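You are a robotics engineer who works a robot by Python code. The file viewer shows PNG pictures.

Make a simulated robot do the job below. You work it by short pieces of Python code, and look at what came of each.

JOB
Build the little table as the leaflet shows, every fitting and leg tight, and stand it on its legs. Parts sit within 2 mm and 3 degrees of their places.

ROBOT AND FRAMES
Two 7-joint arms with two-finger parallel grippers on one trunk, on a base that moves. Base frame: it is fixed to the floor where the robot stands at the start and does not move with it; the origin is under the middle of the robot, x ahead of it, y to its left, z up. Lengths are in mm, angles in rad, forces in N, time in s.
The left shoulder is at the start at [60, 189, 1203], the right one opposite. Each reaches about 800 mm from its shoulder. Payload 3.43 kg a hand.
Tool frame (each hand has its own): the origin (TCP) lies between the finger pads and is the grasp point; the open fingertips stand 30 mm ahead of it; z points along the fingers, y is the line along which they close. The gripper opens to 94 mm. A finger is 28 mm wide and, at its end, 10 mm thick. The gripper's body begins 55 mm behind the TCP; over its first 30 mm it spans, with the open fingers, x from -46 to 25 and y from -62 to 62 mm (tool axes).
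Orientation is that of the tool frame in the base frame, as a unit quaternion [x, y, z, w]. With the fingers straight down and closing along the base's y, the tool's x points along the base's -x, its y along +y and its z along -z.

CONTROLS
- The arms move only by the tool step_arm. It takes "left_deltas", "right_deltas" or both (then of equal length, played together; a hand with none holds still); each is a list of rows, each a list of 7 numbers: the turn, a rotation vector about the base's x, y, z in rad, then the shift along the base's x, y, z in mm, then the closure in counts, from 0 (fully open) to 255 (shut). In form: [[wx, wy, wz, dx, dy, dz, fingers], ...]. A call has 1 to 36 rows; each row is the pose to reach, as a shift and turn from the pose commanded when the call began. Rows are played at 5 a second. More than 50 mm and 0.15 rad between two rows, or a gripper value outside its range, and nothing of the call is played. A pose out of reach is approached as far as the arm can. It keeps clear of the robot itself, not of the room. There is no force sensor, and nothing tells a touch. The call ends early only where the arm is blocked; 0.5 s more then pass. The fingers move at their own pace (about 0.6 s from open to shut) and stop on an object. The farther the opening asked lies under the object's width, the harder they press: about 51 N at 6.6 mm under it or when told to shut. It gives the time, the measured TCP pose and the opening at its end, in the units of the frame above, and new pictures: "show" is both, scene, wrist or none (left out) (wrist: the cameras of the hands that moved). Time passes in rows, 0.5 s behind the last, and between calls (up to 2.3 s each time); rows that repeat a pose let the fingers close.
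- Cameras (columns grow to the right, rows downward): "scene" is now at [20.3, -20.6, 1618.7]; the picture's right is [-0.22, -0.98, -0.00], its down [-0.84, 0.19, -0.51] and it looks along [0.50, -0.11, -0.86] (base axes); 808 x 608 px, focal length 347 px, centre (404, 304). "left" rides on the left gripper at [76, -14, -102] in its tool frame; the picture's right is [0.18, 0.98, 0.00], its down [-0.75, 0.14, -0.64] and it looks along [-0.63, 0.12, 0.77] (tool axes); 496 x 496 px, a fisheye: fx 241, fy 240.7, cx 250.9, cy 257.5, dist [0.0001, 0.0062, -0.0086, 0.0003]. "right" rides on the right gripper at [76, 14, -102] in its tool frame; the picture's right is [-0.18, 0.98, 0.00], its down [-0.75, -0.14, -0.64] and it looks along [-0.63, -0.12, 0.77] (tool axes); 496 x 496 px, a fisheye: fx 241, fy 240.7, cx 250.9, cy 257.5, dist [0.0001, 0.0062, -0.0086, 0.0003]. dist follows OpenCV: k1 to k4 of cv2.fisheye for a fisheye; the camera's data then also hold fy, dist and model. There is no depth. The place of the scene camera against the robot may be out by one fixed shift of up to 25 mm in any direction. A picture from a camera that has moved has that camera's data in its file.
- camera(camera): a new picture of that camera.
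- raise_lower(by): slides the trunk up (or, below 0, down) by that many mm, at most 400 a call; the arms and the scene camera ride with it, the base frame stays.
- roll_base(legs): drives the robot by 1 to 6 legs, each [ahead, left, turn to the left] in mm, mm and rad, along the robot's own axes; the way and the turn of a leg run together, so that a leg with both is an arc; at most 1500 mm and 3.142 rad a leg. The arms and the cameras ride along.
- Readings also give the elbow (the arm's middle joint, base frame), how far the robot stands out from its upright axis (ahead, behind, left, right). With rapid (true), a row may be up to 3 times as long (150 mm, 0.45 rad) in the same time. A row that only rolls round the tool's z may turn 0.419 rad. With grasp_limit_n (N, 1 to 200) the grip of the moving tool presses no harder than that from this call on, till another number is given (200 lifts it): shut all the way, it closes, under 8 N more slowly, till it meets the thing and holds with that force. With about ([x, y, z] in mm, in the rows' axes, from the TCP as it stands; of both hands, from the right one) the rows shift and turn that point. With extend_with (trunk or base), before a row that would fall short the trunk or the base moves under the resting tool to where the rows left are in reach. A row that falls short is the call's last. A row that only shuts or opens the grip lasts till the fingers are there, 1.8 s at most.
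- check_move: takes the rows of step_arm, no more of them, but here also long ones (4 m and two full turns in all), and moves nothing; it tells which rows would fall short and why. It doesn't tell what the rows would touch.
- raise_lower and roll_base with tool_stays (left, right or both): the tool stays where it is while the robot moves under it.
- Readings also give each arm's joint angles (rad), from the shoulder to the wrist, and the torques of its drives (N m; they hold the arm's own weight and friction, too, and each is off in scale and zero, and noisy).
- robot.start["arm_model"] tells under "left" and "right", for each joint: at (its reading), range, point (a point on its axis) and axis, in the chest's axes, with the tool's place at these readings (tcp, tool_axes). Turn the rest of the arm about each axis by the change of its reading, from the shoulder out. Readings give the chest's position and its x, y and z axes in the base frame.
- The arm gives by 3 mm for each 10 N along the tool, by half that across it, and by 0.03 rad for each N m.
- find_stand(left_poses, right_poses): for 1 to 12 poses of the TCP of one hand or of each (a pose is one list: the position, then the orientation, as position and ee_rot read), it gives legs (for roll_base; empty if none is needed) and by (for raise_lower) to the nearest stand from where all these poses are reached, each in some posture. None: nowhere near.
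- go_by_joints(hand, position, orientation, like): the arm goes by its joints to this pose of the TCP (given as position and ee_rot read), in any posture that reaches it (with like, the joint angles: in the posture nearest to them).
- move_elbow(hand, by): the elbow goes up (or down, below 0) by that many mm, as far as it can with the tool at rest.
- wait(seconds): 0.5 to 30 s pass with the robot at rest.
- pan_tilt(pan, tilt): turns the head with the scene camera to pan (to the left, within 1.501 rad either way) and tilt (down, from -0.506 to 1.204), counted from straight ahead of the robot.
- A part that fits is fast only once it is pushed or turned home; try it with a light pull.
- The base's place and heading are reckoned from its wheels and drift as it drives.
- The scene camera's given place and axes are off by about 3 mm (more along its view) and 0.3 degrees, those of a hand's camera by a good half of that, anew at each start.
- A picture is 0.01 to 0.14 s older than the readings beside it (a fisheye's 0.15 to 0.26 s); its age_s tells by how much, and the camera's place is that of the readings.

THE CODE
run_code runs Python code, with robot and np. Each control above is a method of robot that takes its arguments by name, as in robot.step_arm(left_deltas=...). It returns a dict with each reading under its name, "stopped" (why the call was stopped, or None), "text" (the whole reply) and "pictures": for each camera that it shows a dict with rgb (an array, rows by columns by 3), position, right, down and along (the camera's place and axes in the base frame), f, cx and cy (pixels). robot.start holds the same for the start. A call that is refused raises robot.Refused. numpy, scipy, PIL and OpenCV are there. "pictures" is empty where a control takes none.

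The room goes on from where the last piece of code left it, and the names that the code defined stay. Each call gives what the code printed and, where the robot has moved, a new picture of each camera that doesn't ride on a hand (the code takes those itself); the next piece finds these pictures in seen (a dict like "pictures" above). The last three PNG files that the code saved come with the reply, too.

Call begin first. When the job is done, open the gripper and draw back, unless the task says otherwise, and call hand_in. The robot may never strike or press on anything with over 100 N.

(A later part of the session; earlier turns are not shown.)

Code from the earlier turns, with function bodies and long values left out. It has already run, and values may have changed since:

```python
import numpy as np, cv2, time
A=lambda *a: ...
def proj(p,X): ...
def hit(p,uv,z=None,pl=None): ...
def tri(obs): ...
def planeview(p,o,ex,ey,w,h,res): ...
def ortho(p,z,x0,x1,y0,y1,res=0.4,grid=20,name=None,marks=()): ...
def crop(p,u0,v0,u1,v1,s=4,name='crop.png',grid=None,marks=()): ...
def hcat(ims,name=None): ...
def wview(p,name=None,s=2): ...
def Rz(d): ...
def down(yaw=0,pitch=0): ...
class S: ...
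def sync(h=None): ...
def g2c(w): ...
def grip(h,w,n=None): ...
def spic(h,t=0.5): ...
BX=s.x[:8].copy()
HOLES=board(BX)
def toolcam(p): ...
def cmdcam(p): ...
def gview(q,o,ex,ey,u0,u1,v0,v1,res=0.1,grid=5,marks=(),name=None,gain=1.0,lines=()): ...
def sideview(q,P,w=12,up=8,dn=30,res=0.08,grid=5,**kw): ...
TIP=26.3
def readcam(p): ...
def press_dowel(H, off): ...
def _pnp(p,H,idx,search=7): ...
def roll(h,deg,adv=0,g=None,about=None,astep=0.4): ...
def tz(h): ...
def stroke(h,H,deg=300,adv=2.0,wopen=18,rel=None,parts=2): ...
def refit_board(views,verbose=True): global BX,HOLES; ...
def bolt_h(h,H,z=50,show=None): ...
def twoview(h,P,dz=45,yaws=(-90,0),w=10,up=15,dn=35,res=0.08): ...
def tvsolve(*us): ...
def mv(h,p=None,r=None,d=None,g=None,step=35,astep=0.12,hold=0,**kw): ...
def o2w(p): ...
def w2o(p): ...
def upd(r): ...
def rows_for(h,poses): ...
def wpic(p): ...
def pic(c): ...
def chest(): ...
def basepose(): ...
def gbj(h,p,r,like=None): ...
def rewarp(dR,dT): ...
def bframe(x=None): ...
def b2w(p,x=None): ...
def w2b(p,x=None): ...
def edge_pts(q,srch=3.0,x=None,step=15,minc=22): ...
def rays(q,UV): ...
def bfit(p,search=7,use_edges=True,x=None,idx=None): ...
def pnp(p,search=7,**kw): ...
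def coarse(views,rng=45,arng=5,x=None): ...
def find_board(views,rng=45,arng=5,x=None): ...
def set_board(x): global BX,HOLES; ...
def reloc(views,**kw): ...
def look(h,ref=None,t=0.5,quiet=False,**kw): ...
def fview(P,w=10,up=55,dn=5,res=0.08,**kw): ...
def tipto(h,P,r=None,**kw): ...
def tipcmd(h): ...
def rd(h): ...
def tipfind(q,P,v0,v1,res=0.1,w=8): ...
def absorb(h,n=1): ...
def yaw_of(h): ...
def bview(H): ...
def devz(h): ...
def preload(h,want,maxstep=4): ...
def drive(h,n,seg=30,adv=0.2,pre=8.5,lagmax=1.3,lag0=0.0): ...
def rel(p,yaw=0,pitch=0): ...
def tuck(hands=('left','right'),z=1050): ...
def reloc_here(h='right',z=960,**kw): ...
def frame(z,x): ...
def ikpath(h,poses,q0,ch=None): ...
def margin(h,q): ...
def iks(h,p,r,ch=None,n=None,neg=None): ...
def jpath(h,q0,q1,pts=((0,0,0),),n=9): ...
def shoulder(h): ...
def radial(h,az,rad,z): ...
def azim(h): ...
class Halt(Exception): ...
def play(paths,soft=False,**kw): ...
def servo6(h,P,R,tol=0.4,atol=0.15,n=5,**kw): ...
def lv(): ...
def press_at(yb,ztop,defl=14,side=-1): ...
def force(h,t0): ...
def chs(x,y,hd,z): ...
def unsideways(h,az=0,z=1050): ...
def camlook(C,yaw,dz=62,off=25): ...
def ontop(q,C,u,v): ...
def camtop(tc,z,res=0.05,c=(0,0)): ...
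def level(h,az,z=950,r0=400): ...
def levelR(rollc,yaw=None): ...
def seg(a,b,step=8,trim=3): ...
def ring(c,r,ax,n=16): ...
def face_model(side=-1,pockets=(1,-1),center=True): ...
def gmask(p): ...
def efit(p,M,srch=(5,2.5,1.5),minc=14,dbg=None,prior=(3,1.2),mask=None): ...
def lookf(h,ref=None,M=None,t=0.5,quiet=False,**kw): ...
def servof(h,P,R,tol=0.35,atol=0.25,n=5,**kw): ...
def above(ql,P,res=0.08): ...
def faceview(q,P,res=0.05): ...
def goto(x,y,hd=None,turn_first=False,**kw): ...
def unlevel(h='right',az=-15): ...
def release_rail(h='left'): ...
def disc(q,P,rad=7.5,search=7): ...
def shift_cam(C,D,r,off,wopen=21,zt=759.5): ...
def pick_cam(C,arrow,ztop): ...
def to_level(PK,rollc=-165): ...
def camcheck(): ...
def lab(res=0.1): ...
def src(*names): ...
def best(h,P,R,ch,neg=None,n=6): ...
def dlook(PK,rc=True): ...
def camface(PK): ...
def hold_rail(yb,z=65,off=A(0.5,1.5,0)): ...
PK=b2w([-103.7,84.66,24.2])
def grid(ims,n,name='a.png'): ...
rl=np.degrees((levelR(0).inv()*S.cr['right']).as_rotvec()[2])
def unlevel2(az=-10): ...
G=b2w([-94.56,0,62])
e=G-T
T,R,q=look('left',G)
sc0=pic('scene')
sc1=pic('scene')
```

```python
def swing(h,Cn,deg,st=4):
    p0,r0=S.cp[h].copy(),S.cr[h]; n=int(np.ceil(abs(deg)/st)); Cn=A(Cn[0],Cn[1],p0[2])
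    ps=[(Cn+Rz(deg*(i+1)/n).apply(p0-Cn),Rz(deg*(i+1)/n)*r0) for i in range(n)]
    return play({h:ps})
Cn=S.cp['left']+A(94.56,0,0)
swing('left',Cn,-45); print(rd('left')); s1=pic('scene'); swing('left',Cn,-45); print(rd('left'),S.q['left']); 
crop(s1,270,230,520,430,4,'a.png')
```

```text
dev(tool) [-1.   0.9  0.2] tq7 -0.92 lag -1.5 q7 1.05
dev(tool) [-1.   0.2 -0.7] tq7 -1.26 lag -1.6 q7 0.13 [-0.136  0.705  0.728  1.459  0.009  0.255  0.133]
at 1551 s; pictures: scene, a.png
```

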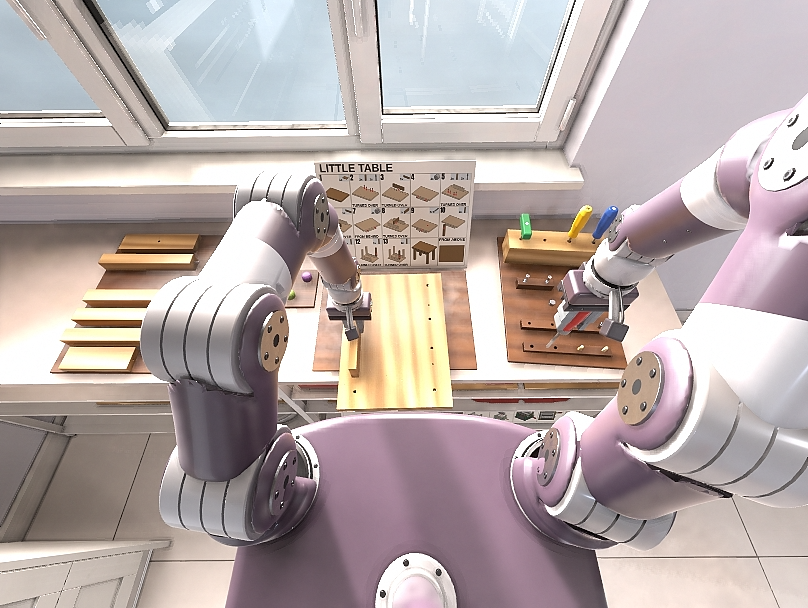

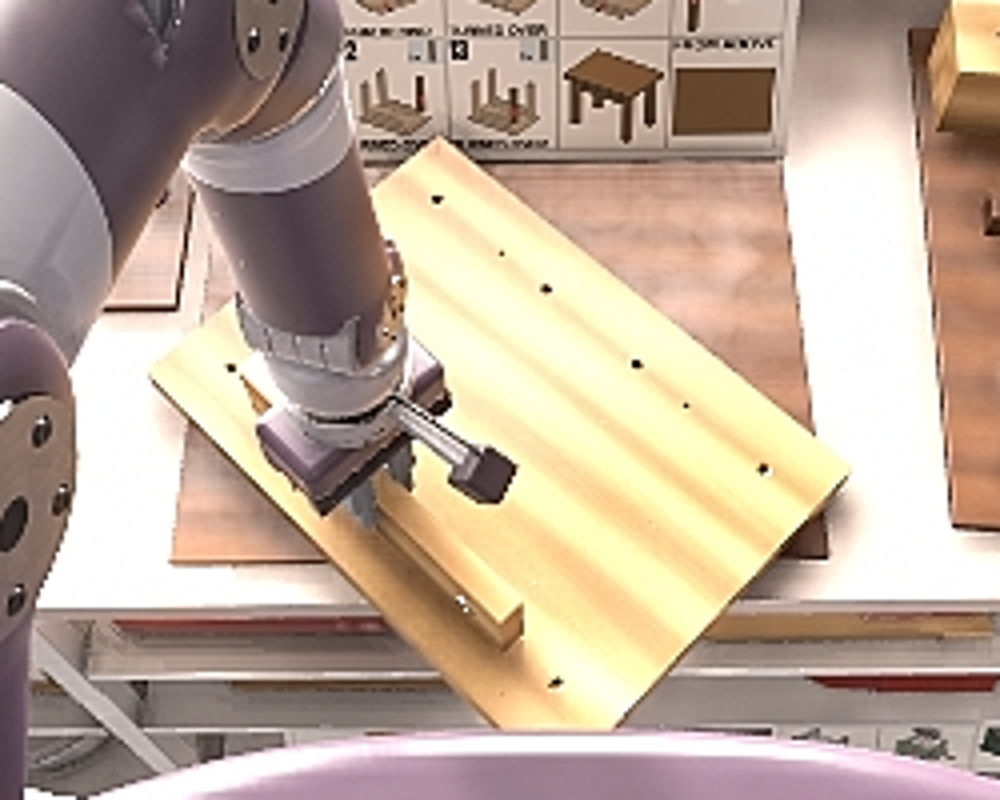

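```python
swing('left',Cn,-91.8); print(rd('left'),S.q['left']); swing('left',Cn,1.8,1); print(rd('left'))
mv('left',d=[56,0,0],step=6); print(rd('left'),S.q['left']); mv('left',d=[-1,0,0]); grip('left',45); mv('left',d=[0,0,60],step=15); mv('left',d=[-60,0,70])
FREE=[0,5,6,7,8,9,10,11]
vs=[]
for P,r in ((A(560,-274,960),down(0,0)),(A(530,-234,960),down(0,5))):
    mv('left',P,r); vs.append(spic('left'))
x=BX.copy(); x[0]-=5; x=find_board(vs,rng=20,arng=4,x=x); set_board(x); wview(vs[0],'a.png',1.5)
```

```text
dev(tool) [ 0.4  1.1 -0.3] tq7 -1.46 lag -2.0 q7 -1.26 [-0.319  1.028  0.464  1.052 -0.009  0.597 -1.265]
dev(tool) [-2.6  1.1 -0.3] tq7 -0.76 lag -0.7 q7 -1.26
dev(tool) [ 0.8 -1.4  1.2] tq7 0.13 lag 0.5 q7 -1.31 [-0.286  1.265  0.283  0.789 -0.007  0.812 -1.314]
coarse [ 3.18 -4.    4.   -0.25]
[[-0.32  0.46 -0.56 -0.02  8.   61.  ]
 [ 1.38  1.09 -0.64  0.05  7.   42.  ]]
board [ 577.26 -249.35  774.59   -0.24]
at 1567 s; pictures: scene, a.png
```

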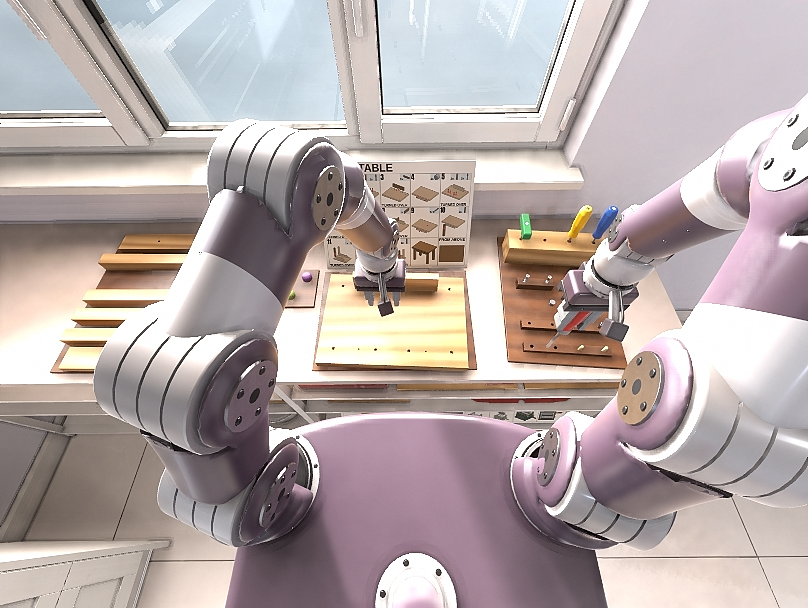

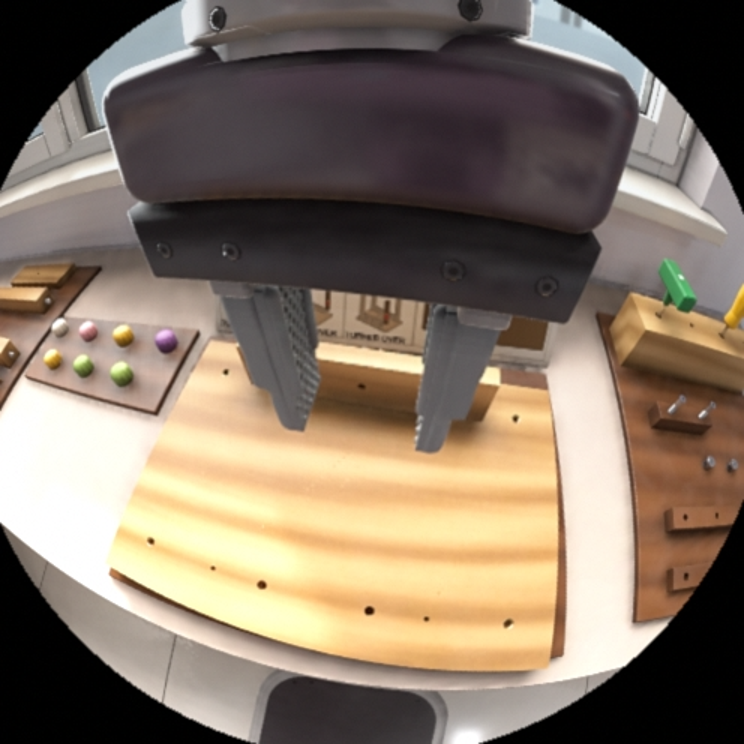

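```python
BOXES=[([85.4,-114.5,0],[103.7,114.5,60.3])]
def occluded(cam,P,mar=2.5):
    c,R=bframe(); o=R.inv().apply(A(cam)-c); p=R.inv().apply(A(P)-c); d=p-o
    for lo,hi in BOXES:
        with np.errstate(divide='ignore',invalid='ignore'):
            t0=(A(lo)-mar-o)/d; t1=(A(hi)+mar-o)/d
        a=np.minimum(t0,t1).max(); b=np.maximum(t0,t1).min()
        if a<b and b>0 and a<0.999: return True
    return False
if '_edge_pts' not in globals(): _edge_pts=edge_pts
def edge_pts(q,srch,x=None):
    z=(BX if x is None else x)[2]
    return [e for e in _edge_pts(q,srch,x) if not occluded(q['position'],hit(q,e[0],z))]
p,r=rel([250,-400,1040],-30); mv('right',p,r); tuck(('left',))
goto(135,-700,0)
vs=reloc_here('left',960)
mv('left',[520,-760,900],down(0,0)); q=cmdcam(spic('left')); ortho(q,785,470,600,-830,-690,0.15,10,'a.png')
```

```text
base [ 132.211 -701.123   -0.012] chest [45.0, -700.0, 1185.8]
coarse [ 3.19  4.   -2.   -0.25]
[[-1.22 -0.41  0.89 -0.01  8.   51.  ]
 [ 0.42 -0.96  0.45 -0.21  7.   53.  ]]
drift [ 3.6  -2.69  0.67 -0.36] base [ 131.395 -701.027   -0.005]
at 1582 s; pictures: scene, a.png
```

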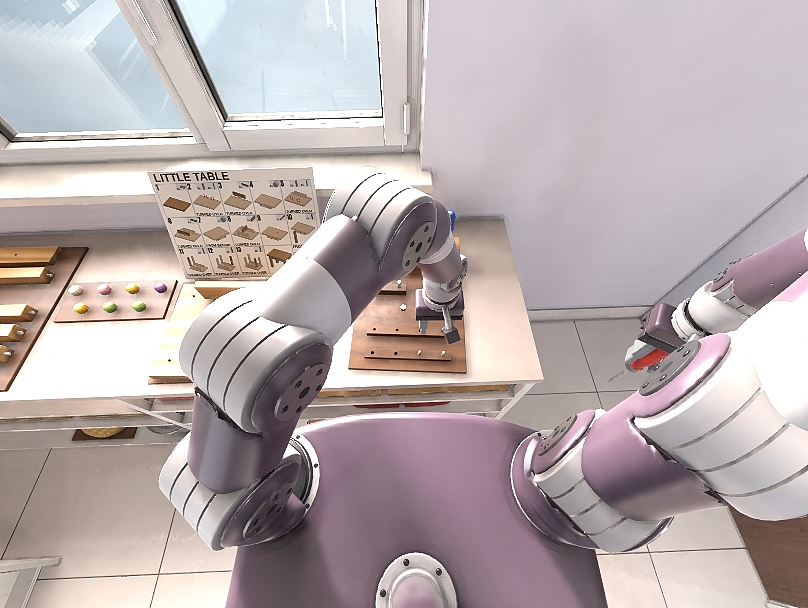

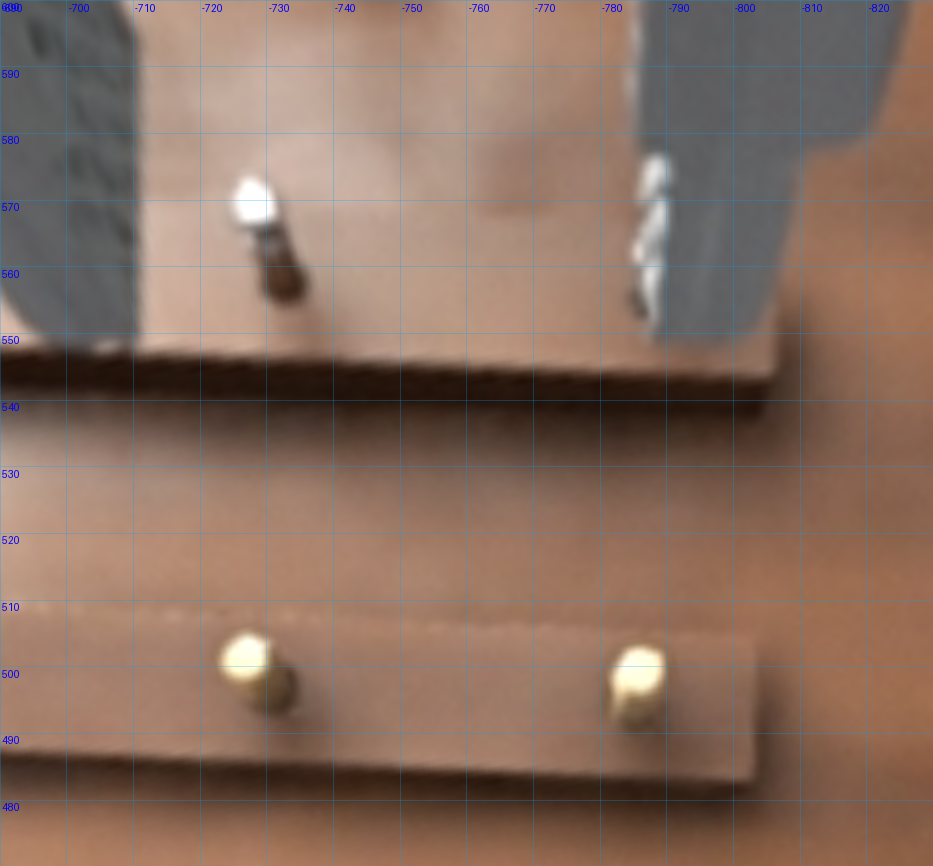

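```python
def topspot(q,P,rad,search=6,ch=None):
    H=search+rad+3; res=0.1; im=planeview(q,A(P)+A(H,H,0),[0,-1,0],[-1,0,0],2*H,2*H,res).astype(float)
    g=im.mean(2) if ch is None else im[...,ch]; n=g.shape[0]; yy,xx=np.mgrid[:n,:n]*res-H
    k=int((rad+1.5)/res); ky,kx=np.mgrid[-k:k+1,-k:k+1]*res; r=np.hypot(kx,ky)
    K=(r<rad)*1.0; K/=K.sum(); K2=((r>rad)&(r<rad+1.5))*1.0; K-=K2/K2.sum()
    sc=cv2.filter2D(g,-1,K); sc[np.hypot(xx,yy)>search]=-999; j,i=np.unravel_index(sc.argmax(),sc.shape)
    return A(P)+A(-yy[j,i],-xx[j,i],0)
def tritop(h,P,rad,yaws=(-90,0),dz=45,name='a.png'):
    ob=[];vs=[]
    for yaw in yaws:
        mv(h,A(P)+A(0,0,dz),down(yaw,0),astep=0.3); q=cmdcam(spic(h)); c=topspot(q,P,rad); ob.append((q,proj(q,c))); vs.append(q)
    X,e=tri(ob); print('top',X.round(2),e); S.tv=(X,[sideview(q,X)[1] for q in vs],vs)
    hcat([gview(q,X,[0,-1,0],[-1,0,0],-10,10,-10,10,0.06) for q in vs]+[sideview(q,X,8,5,25,0.09)[0] for q in vs],name); return X
grip('left',30)
D=tritop('left',[500.5,-727,784],3.4)
```

```text
top [ 502.53 -724.92  783.39] [0.42, 0.42]
at 1588 s; pictures: scene, a.png
```

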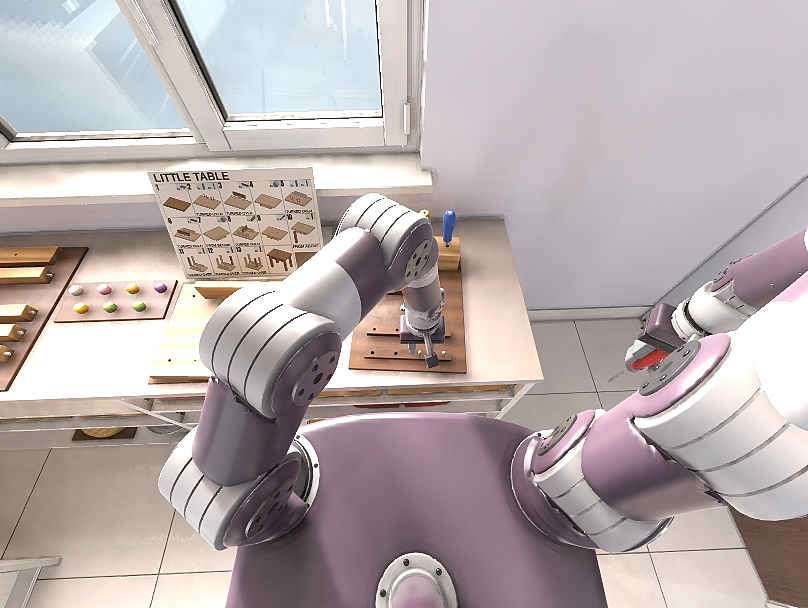

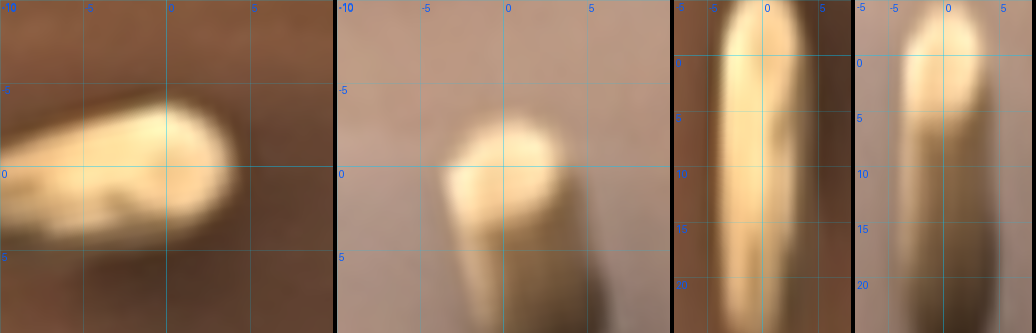

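```python
def pick_pin(h,D,depth):
    mv(h,A(D)+A(0,0,TIP+4),step=10); mv(h,A(D)+A(0,0,TIP-depth),step=5); p0=spic(h); print(rd(h))
    w=grip(h,0,200); p1=spic(h); mv(h,d=[0,0,30],step=6); mv(h,d=[0,0,70],step=20); p2=spic(h); print('w',w,S.w[h])
    if S.w[h]<1.5: raise Halt('missed')
    return p0,p1,p2
def pinview(p,z0=10,z1=55): return gview(toolcam(p),[0,0,0],[0,-1,0],[0,0,1],-10,10,z0,z1,0.09)
D=tvsolve(0,0.4); ps=pick_pin('left',D,12)
H=HOLES[8]; print(H); mv('left',H+A(0,0,100)); mv('left',H+A(0,0,54),step=15)
T,R,q=servo6('left',H+A(0,0,49),down(0,0),tol=0.3,atol=0.3,n=4)
hcat([pinview(p) for p in ps]+[gview(q,H,[0,-1,0],[-1,0,0],-10,10,-25,10,0.07)],'a.png')
```

```text
dev(tool) [-0.9  2.4  1.8] tq7 0.05 lag 0.1 q7 0.58
w 6.1 6.2
[ 482.881 -207.142  774.59 ]
servo6 2 err [-0.02 -0.03 -0.2 ] [-0.24 -0.11  0.12] n 6 36
at 1603 s; pictures: scene, a.png
```

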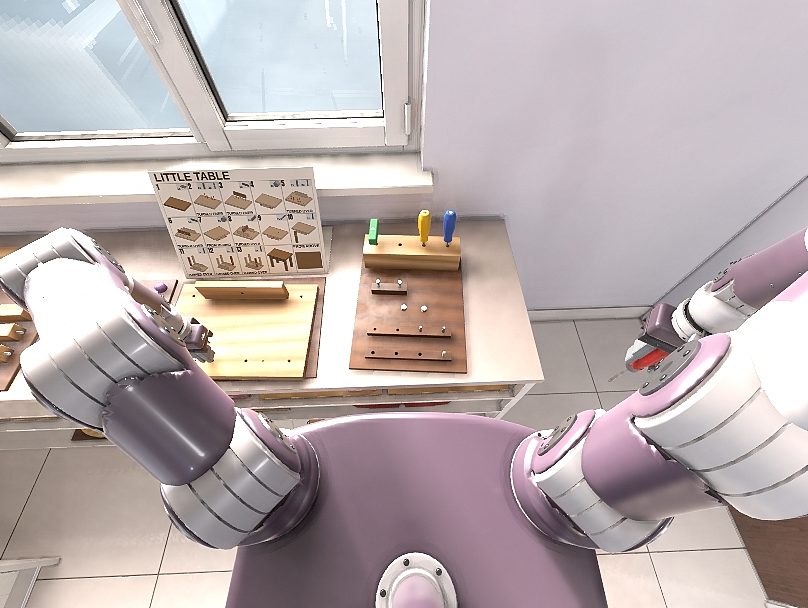

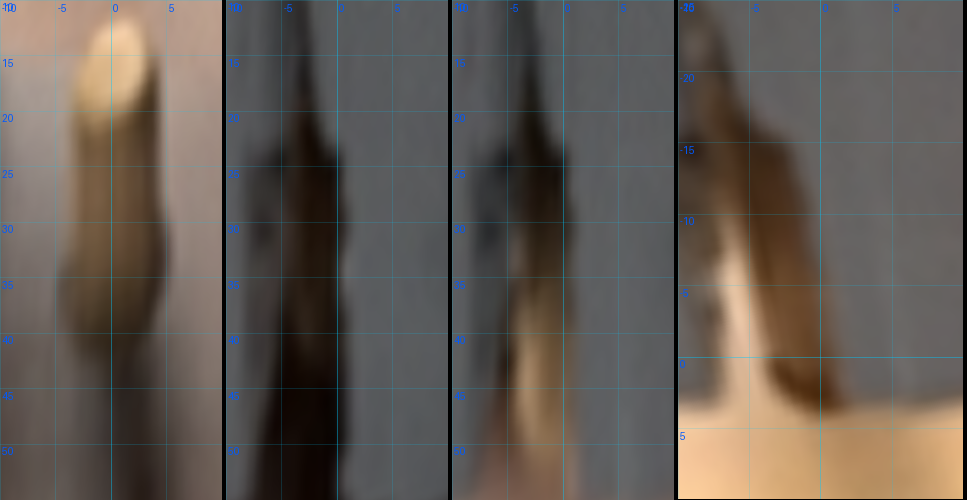

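```python
OFF=T-S.cp['left']; print(OFF)
for z in(42,37,32,27,23):
    mv('left',H+A(0,0,z)-OFF,step=3); T,R,q=look('left',H)
    if T[2]-H[2]-z>9: break
hcat([wview(q,s=1.5)],'a.png')
```

```text
[ 0.179 -1.014  0.691]
left n 6 31 res 0.25 rel [ 0.1   0.16 42.61] true-cmd [ 0.28 -0.85  1.3 ] rot [-0.04 -0.02  0.25] read-cmd [-0.1  1.9 -0.7] w 6.2
left n 6 33 res 0.21 rel [ 0.21  0.06 40.34] true-cmd [ 0.39 -0.95  4.03] rot [-0.04  0.08  0.24] read-cmd [-0.   2.4  2.1] w 6.2
left n 6 34 res 0.18 rel [ 0.31 -0.03 37.51] true-cmd [ 0.49 -1.05  6.2 ] rot [-0.03  0.11  0.22] read-cmd [0.9 1.9 5. ] w 6.2
left n 6 29 res 0.28 rel [ 0.26  0.03 35.1 ] true-cmd [ 0.44 -0.99  8.8 ] rot [0.01 0.05 0.23] read-cmd [0.3 1.6 7.1] w 6.2
left n 6 32 res 0.17 rel [ 0.31 -0.11 33.52] true-cmd [ 0.49 -1.12 11.21] rot [ 0.07 -0.03  0.24] read-cmd [ 0.1  1.7 10. ] w 6.2
at 1609 s; pictures: scene, a.png
```

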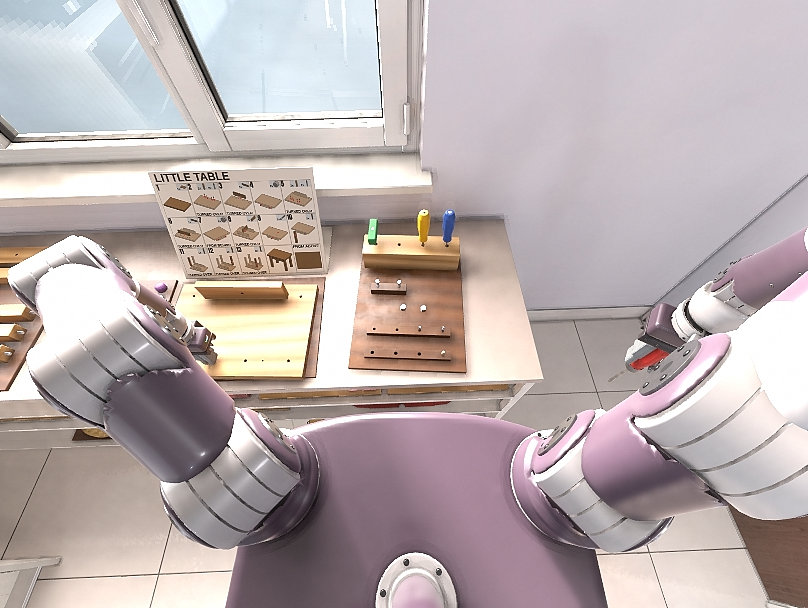

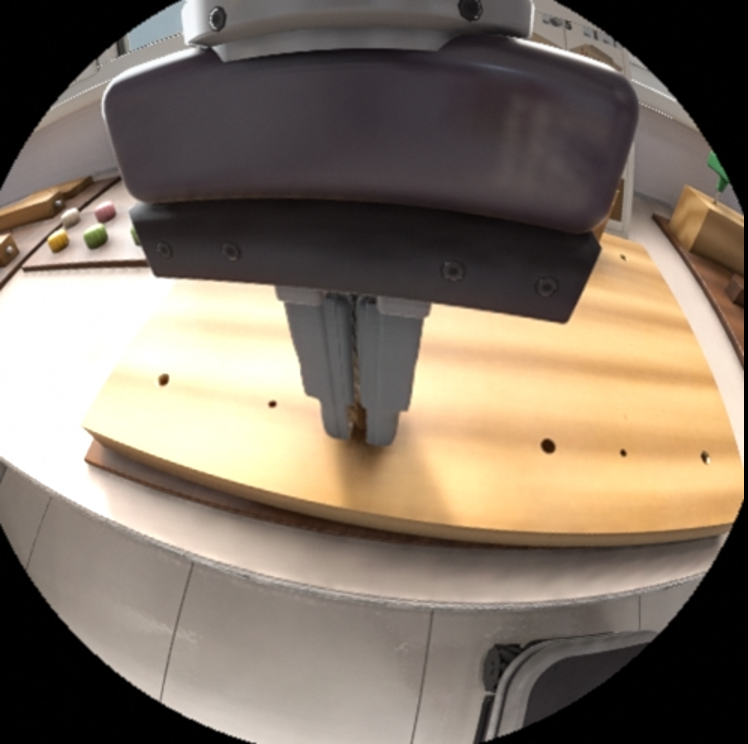

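```python
def press_dowel2(h,H,T,off):
    mv(h,d=[0,0,T[2]-S.cp[h][2]-off[2]],step=5); grip(h,25); mv(h,d=[0,0,22],step=15); grip(h,0)
    mv(h,H+A(0,4,48)-off,step=5)
    for z in(36,30,26.5,25):
        mv(h,H+A(0,4,z)-off,step=4); T,R,q=look(h,H)
    mv(h,d=[0,0,45],step=10)
FREE=[0,5,6,7,9,10,11]
press_dowel2('left',H,T,OFF)
grip('left',30); T,R,q=look('left',H); sideview(q,H,10,25,5,0.05)[0].save('a.png')
```

```text
left n 6 34 res 0.17 rel [-0.35  3.67 46.4 ] true-cmd [-0.17 -1.35 11.09] rot [0.05 0.   0.25] read-cmd [-0.9  1.9 10.4] w 0.0
left n 6 37 res 0.24 rel [-0.4   3.65 43.64] true-cmd [-0.22 -1.37 14.33] rot [ 0.08 -0.13  0.23] read-cmd [-0.1  2.9 12.5] w 0.0
left n 6 36 res 0.16 rel [-0.43  3.65 42.25] true-cmd [-0.25 -1.36 16.44] rot [ 0.04 -0.2   0.26] read-cmd [-0.7  1.2 15.5] w 0.0
left n 6 32 res 0.19 rel [-0.44  3.66 42.29] true-cmd [-0.26 -1.36 17.98] rot [ 0.04 -0.22  0.26] read-cmd [-0.7  1.2 17. ] w 0.0
left n 6 38 res 0.21 rel [-0.12  3.32 69.99] true-cmd [ 0.06 -1.69  0.68] rot [-0.09  0.13  0.26] read-cmd [ 0.1  2.  -1.5] w 29.9
at 1620 s; pictures: scene, a.png
```

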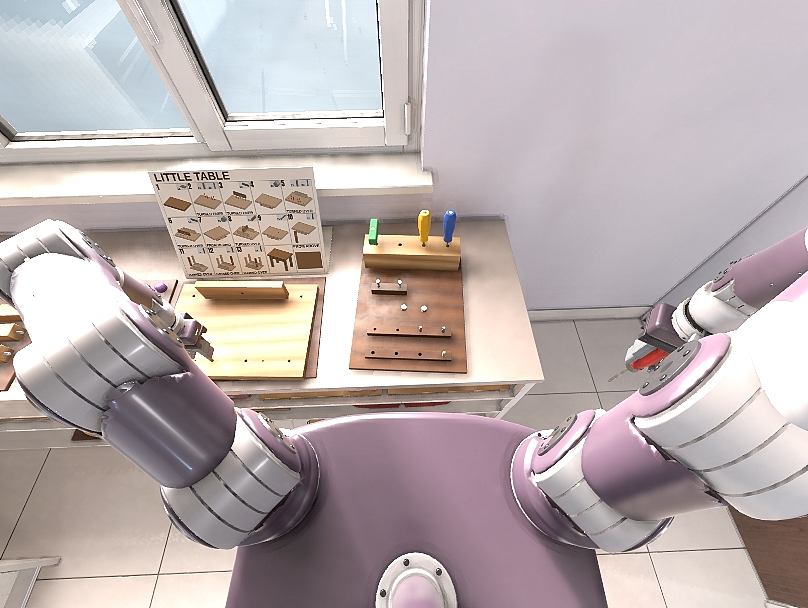

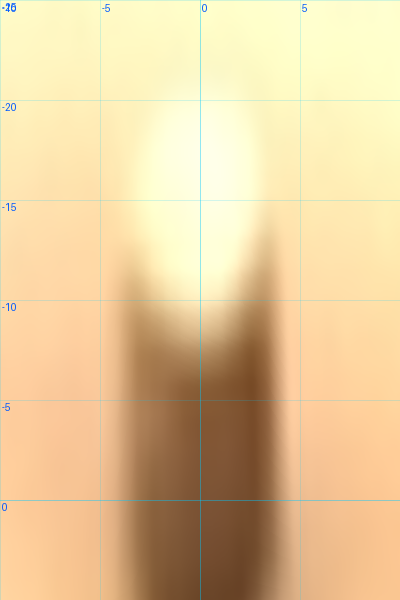

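```python
mv('left',d=[0,0,50]); mv('left',[500,-783,890],down(0,0))
D=tritop('left',[500.5,-784,783.4],3.4)
```

```text
top [ 499.52 -784.99  784.03] [0.26, 0.26]
at 1631 s; pictures: scene, a.png
```

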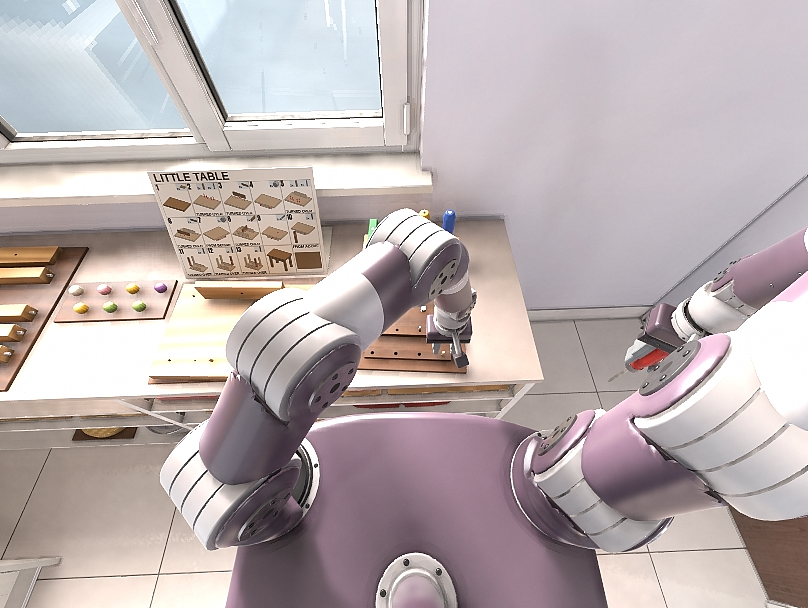

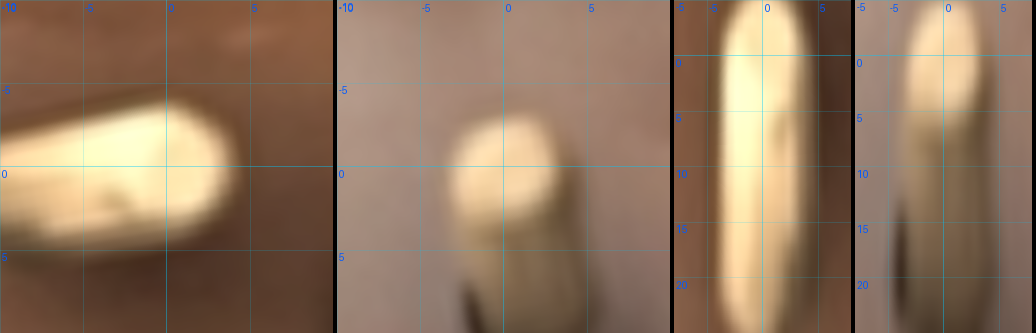

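```python
D=tvsolve(0.1,0.3); ps=pick_pin('left',D,12)
H=HOLES[9]; mv('left',H+A(0,0,100)); mv('left',H+A(0,0,54),step=15)
T,R,q=servo6('left',H+A(0,0,49),down(0,0),tol=0.3,atol=0.3,n=4)
hcat([pinview(p) for p in ps]+[gview(q,H,[0,-1,0],[-1,0,0],-10,10,-25,10,0.07)],'a.png')
OFF=T-S.cp['left']; print(OFF)
for z in(42,37,32,27,23):
    mv('left',H+A(0,0,z)-OFF,step=3); T,R,q=look('left',H)
    if T[2]-H[2]-z>9: break
```

```text
dev(tool) [-0.4  1.3  0.5] tq7 0.03 lag 0.1 q7 0.72
w 5.8 5.8
servo6 4 err [-0.26  0.07  0.24] [-0.03  0.06  0.06] n 4 29
[-0.078 -0.863  0.86 ]
left n 4 24 res 0.35 rel [-0.71 -0.2  41.96] true-cmd [-0.79 -1.06  0.82] rot [-0.13  0.03  0.28] read-cmd [-2.4  2.9  1. ] w 5.8
left n 4 28 res 0.42 rel [-0.82 -0.28 39.1 ] true-cmd [-0.9  -1.14  2.96] rot [-0.13 -0.05  0.26] read-cmd [-1.4  2.3  0.6] w 5.8
left n 4 25 res 0.31 rel [-0.39 -0.22 36.27] true-cmd [-0.47 -1.09  5.13] rot [-0.2   0.26  0.23] read-cmd [-0.9  3.   4. ] w 5.8
left n 4 27 res 0.35 rel [-0.73 -0.28 30.03] true-cmd [-0.81 -1.15  3.89] rot [-0.13  0.18  0.26] read-cmd [-1.   1.5  3.3] w 5.8
left n 4 27 res 0.35 rel [-0.35 -0.27 28.93] true-cmd [-0.43 -1.14  6.79] rot [-0.09  0.23  0.27] read-cmd [-1.9  1.5  4.5] w 5.8
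at 1654 s; pictures: scene, a.png
```

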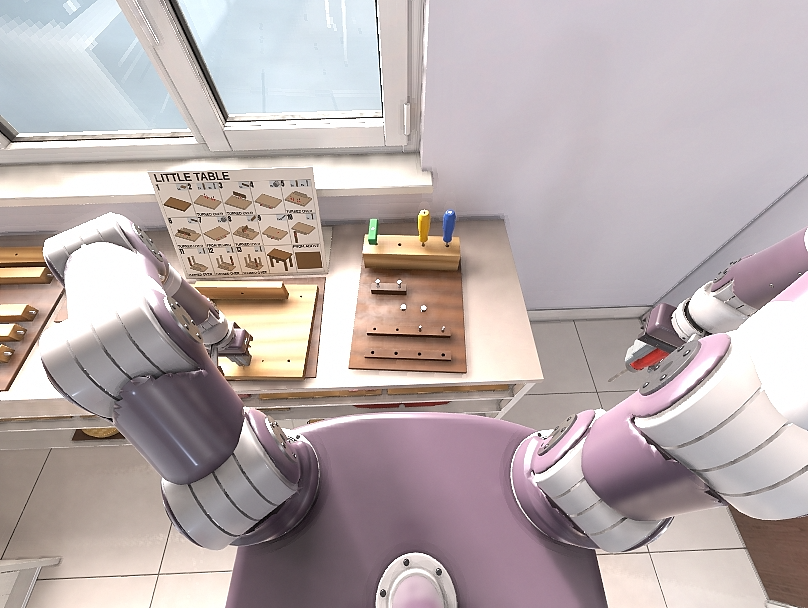

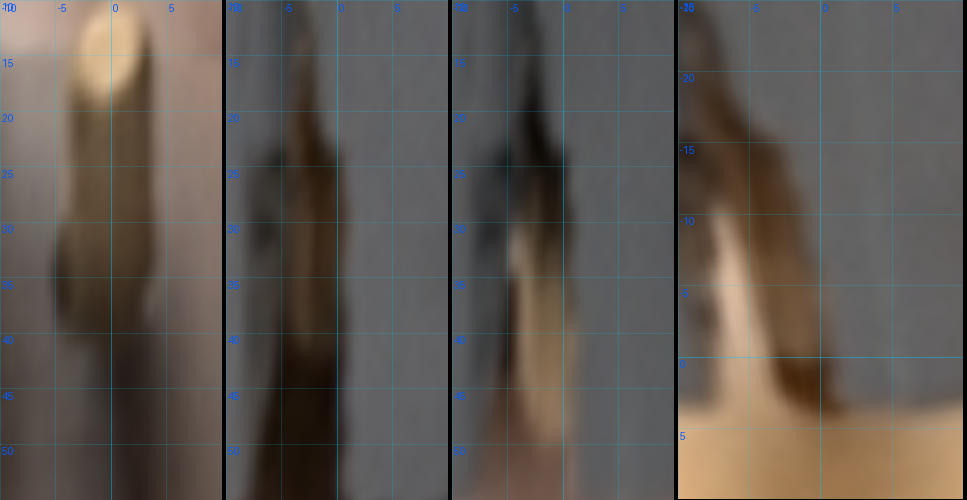

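```python
FREE=[0,5,6,7,10,11]
mv('left',d=[0,0,T[2]-S.cp['left'][2]-OFF[2]],step=5); grip('left',30); mv('left',H+A(0,0,62)-OFF,step=10)
T,R,q=look('left',H); i1=sideview(q,H,10,32,5,0.06)[0]
roll('left',-75,astep=0.3); T2,R,q=look('left',H); i2=sideview(q,H,10,32,5,0.06)[0]; roll('left',75,astep=0.3); hcat([i1,i2],'a.png')
```

```text
left n 4 27 res 0.22 rel [-0.44  0.78 61.91] true-cmd [-0.52 -0.08  0.77] rot [-0.2  -0.04  0.33] read-cmd [-0.9  2.9 -0.8] w 30.0
left n 2 10 res 0.17 rel [-0.12  0.44 62.57] true-cmd [-0.19 -0.43  1.43] rot [0.08 0.01 0.34] read-cmd [-0.6  2.5 -0.7] w 30.0
at 1661 s; pictures: scene, a.png
```

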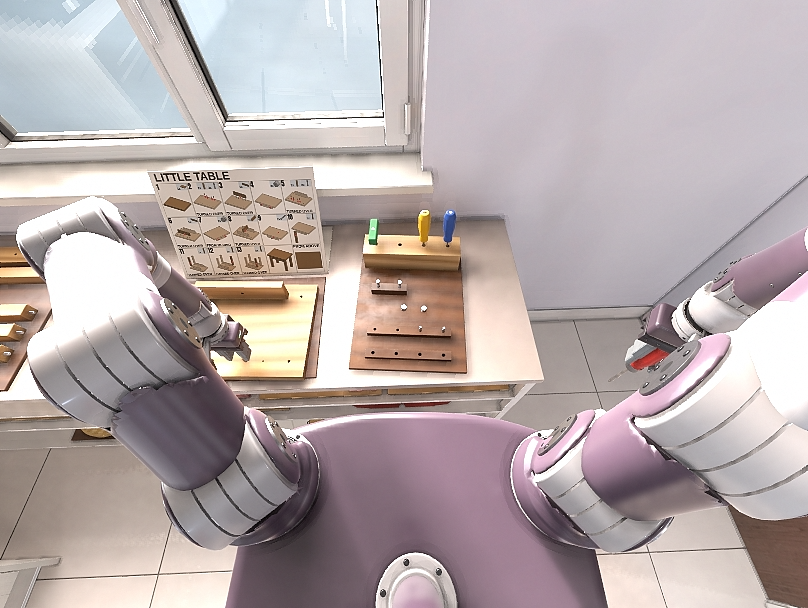

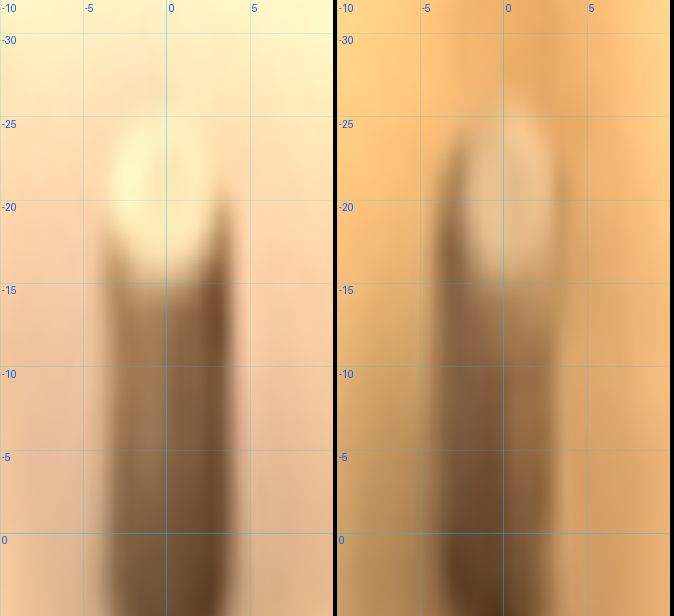

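```python
grip('left',0); mv('left',H+A(0,4,50)-OFF,step=5)
for z in(36,30,26.5,25):
    mv('left',H+A(0,4,z)-OFF,step=4); T,R,q=look('left',H)
mv('left',d=[0,0,45],step=10); grip('left',30); T,R,q=look('left',H); sideview(q,H,10,25,5,0.05)[0].save('b.png')
mv('left',d=[0,0,50]); mv('left',[567,-729,890],down(0,0))
D=tritop('left',[568,-728,790.5],3.2)
```

```text
left n 4 28 res 0.40 rel [-0.3   4.21 45.74] true-cmd [-0.37 -0.65 10.6 ] rot [ 0.26 -0.12  0.31] read-cmd [-1.3  2.3  8.8] w 0.2
left n 4 31 res 0.36 rel [-0.37  4.23 42.47] true-cmd [-0.45 -0.63 13.33] rot [ 0.27 -0.24  0.31] read-cmd [-0.5  2.3 11.8] w 0.2
left n 4 27 res 0.32 rel [-0.38  4.22 42.15] true-cmd [-0.46 -0.64 16.51] rot [ 0.23 -0.24  0.3 ] read-cmd [-0.5  2.3 15. ] w 0.2
left n 4 27 res 0.35 rel [-0.42  4.22 42.13] true-cmd [-0.5  -0.64 17.99] rot [ 0.21 -0.33  0.3 ] read-cmd [-0.5  2.3 16.5] w 0.2
left n 4 26 res 0.20 rel [-0.72  3.96 70.47] true-cmd [-0.8  -0.91  1.33] rot [0.15 0.1  0.34] read-cmd [-1.1  3.   0.2] w 29.8
top [ 568.44 -727.05  786.4 ] [1.02, 1.02]
at 1679 s; pictures: scene, b.png, a.png
```

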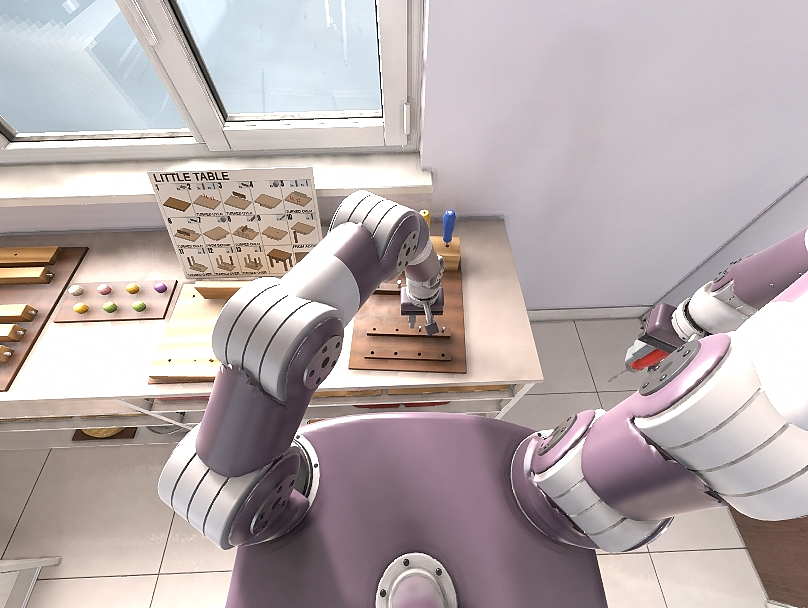

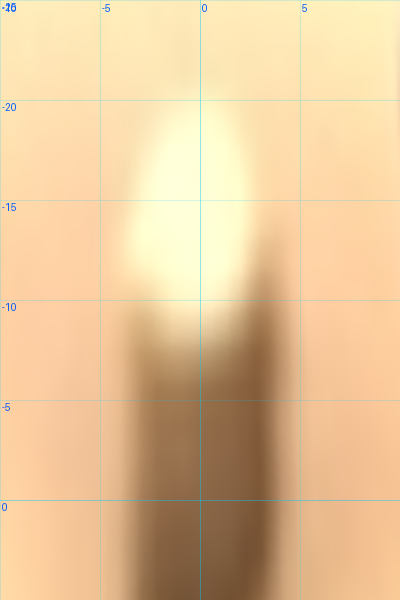

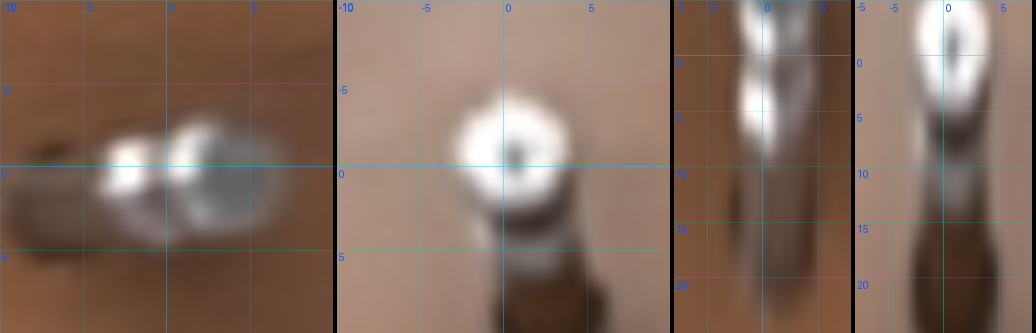

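```python
P,rs,vs=S.tv
X,e=tri([(vs[0],proj(vs[0],P+A(-0.6,-3.8,0))),(vs[1],proj(vs[1],P+A(0.5,-0.6,0)))]); print(X,e)
D=tvsolve(1.0,0.8); D[2]=790.3; print(D)
ps=pick_pin('left',D,15)
H=HOLES[7]; mv('left',H+A(0,0,100)); mv('left',H+A(0,0,56),step=15)
T,R,q=servo6('left',H+A(0,0,50),down(0,0),tol=0.25,atol=0.3,n=4)
hcat([pinview(p) for p in ps]+[gview(q,H,[0,-1,0],[-1,0,0],-10,10,-25,10,0.07)],'a.png'); OFF=T-S.cp['left']; print(OFF,S.q['left'])
```

```text
[ 567.08  -728.298  790.753] [0.38, 0.38]
[ 567.633 -728.048  790.3  ]
dev(tool) [0.8 2.1 1.3] tq7 0.06 lag 0.3 q7 0.52
w 4.3 4.3
servo6 4 err [-0.43  0.04  0.78] [ 0.04 -0.08 -0.01] n 4 33
[-1.064 -1.246  1.049] [ 0.887  0.99   0.517  1.136  0.003  0.499 -0.885]
at 1696 s; pictures: scene, a.png
```

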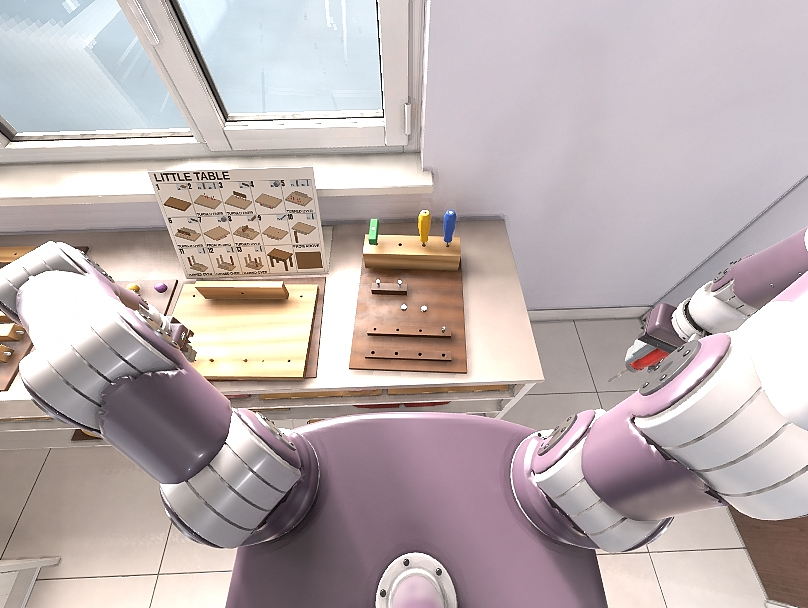

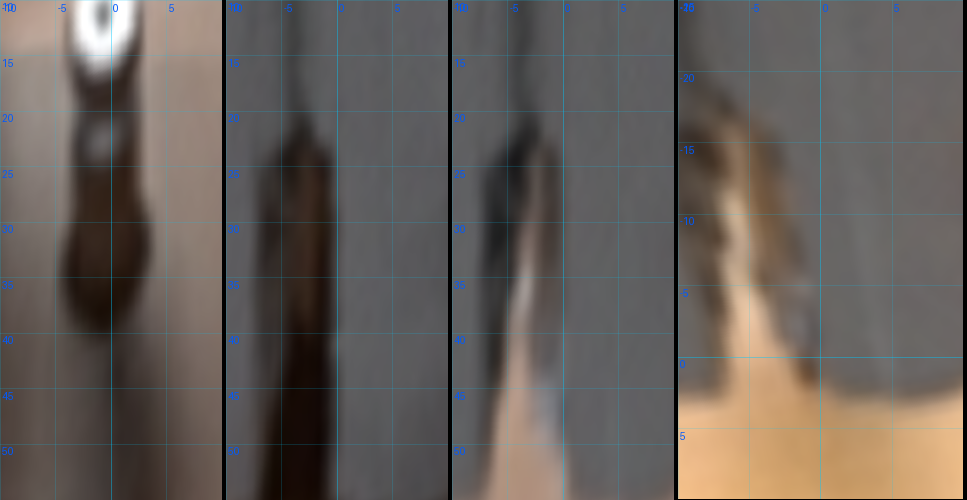

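```python
def start_bolt(h,H,q7start=2.4,turn=300):
    pre=-np.degrees(q7start-S.q[h][6]) if h=='left' else np.degrees(-q7start-S.q[h][6])
    roll(h,pre,astep=0.35); T,R,q=look(h,H); 
    mv(h,H+A(0,0,46.3)-OFF,step=2); T,R,q=look(h,H)
    mv(h,H+A(0,0,42.5)-OFF,step=2); T,R,q=look(h,H)
    for i in range(3):
        roll(h,turn/3,adv=0.5,astep=0.25); T,R,q=look(h,H); print(rd(h))
mv('left',d=[0.4,0,0]); start_bolt('left',H)
```

```text
left n 3 26 res 0.58 rel [ 0.14  1.06 49.58] true-cmd [-0.89 -0.23 -0.16] rot [ 0.02  0.04 -0.08] read-cmd [-0.9  2.9 -2.3] w 4.3
left n 3 26 res 0.58 rel [-0.28  1.41 48.08] true-cmd [-1.35  0.17  2.83] rot [ 0.09  0.01 -0.02] read-cmd [-1.6  2.4  1.8] w 4.3
left n 2 27 res 0.34 rel [-0.02  1.12 48.26] true-cmd [-1.08 -0.12  6.81] rot [ 0.3  -0.    0.43] read-cmd [-1.6  2.3  5.5] w 4.3
left n 1 21 res 0.38 rel [ 2.45  1.42 50.95] true-cmd [ 1.39  0.17 10.  ] rot [0.49 0.77 0.22] read-cmd [-1.7  2.1  5.8] w 4.3
dev(tool) [-2.1  1.8 -5.8] tq7 0.03 lag 0.0 q7 0.66
left n 4 29 res 0.30 rel [ 0.31  1.52 48.03] true-cmd [-0.75  0.28  7.58] rot [-0.04 -0.19  0.06] read-cmd [-1.5  3.   6.2] w 4.3
dev(tool) [ 2.   2.6 -6.2] tq7 -0.01 lag 0.1 q7 -1.09
left n 1 20 res 0.75 rel [ 0.14  1.43 47.46] true-cmd [-0.93  0.18  7.51] rot [ 0.16 -0.01  0.26] read-cmd [-0.1  3.2  7. ] w 4.3
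dev(tool) [ 3.  -1.3 -7. ] tq7 0.02 lag -0.1 q7 -2.81
at 1710 s; pictures: scene
```

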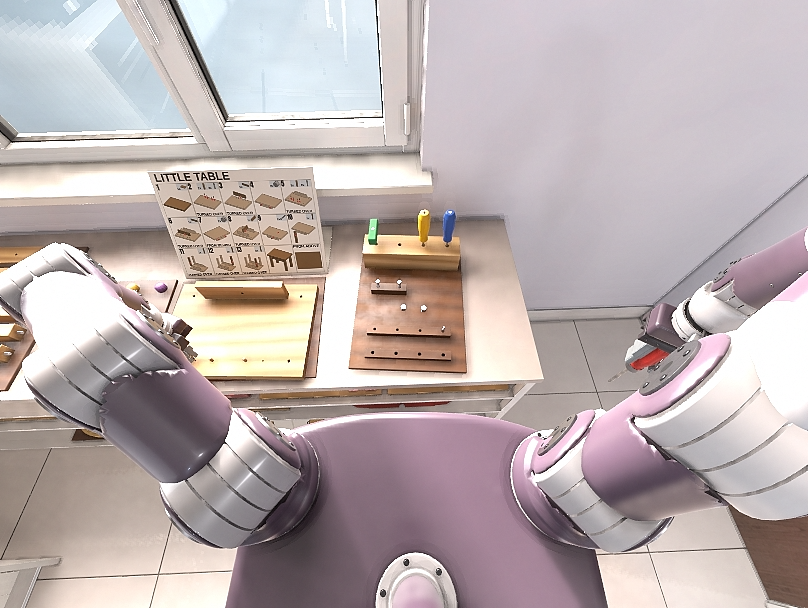

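```python
roll('left',0.01); 
for dz in(6.5,2.5,2):
    mv('left',d=[0,0,dz],step=2); T,R,q=look('left',H)
wview(q,'a.png',1.5)
```

```text
left n 1 20 res 0.72 rel [ 0.03  1.38 47.49] true-cmd [-1.03  0.13  1.04] rot [ 0.1  -0.09  0.22] read-cmd [0.  3.2 0.6] w 4.3
left n 1 20 res 0.70 rel [-0.64  0.69 49.29] true-cmd [-1.71 -0.56  0.34] rot [ 0.03 -0.12  0.16] read-cmd [-0.2  2.1 -0.7] w 4.3
left n 2 20 res 0.93 rel [-0.23  1.06 51.17] true-cmd [-1.3  -0.19  0.22] rot [ 0.06 -0.04  0.2 ] read-cmd [ 0.1  2.7 -0.2] w 4.3
at 1714 s; pictures: scene, a.png
```

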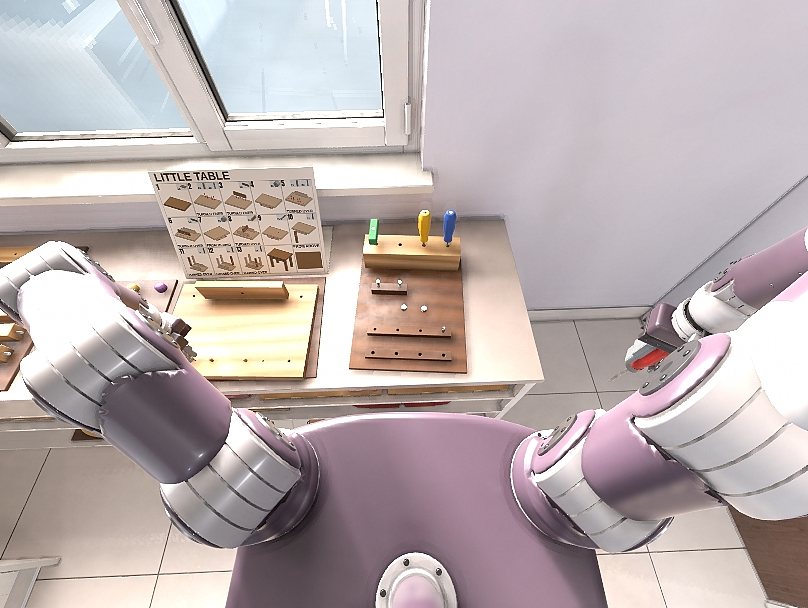

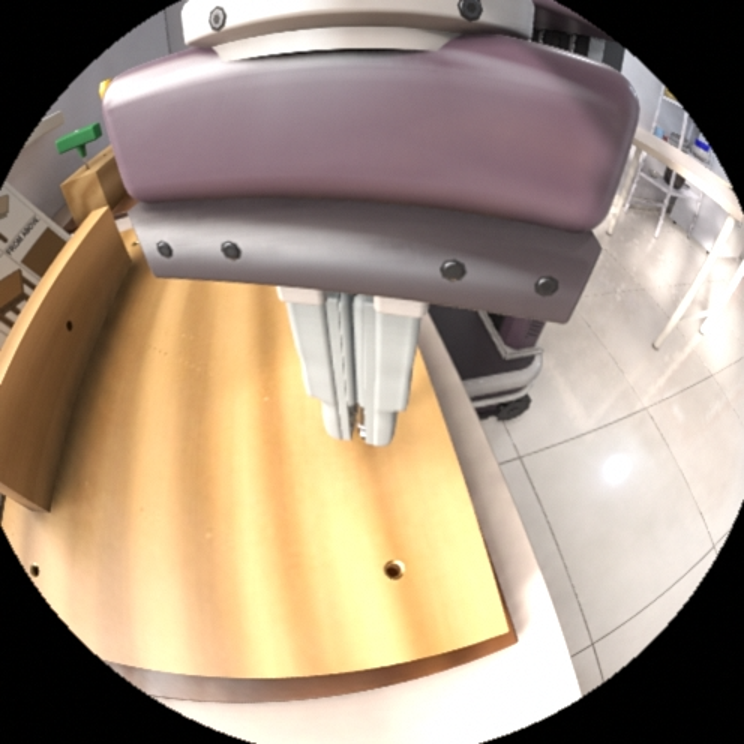

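```python
mv('left',d=[0,0,25],step=8); ims=[]
for i in range(3):
    p=spic('left'); tc=toolcam(p); ims.append(gview(tc,[0,0,0],[0,-1,0],[0,0,1],-10,6,20,60,0.05,gain=1.2)); 
    if i<2: roll('left',-110,astep=0.35)
hcat(ims+[crop(p,235,195,275,235,20,None)],'a.png'); print(S.q['left'],yaw_of('left'))
```

```text
[ 0.885  0.916  0.513  1.183 -0.003  0.524  1.009] 108.29601826608483
at 1720 s; pictures: scene, a.png
```

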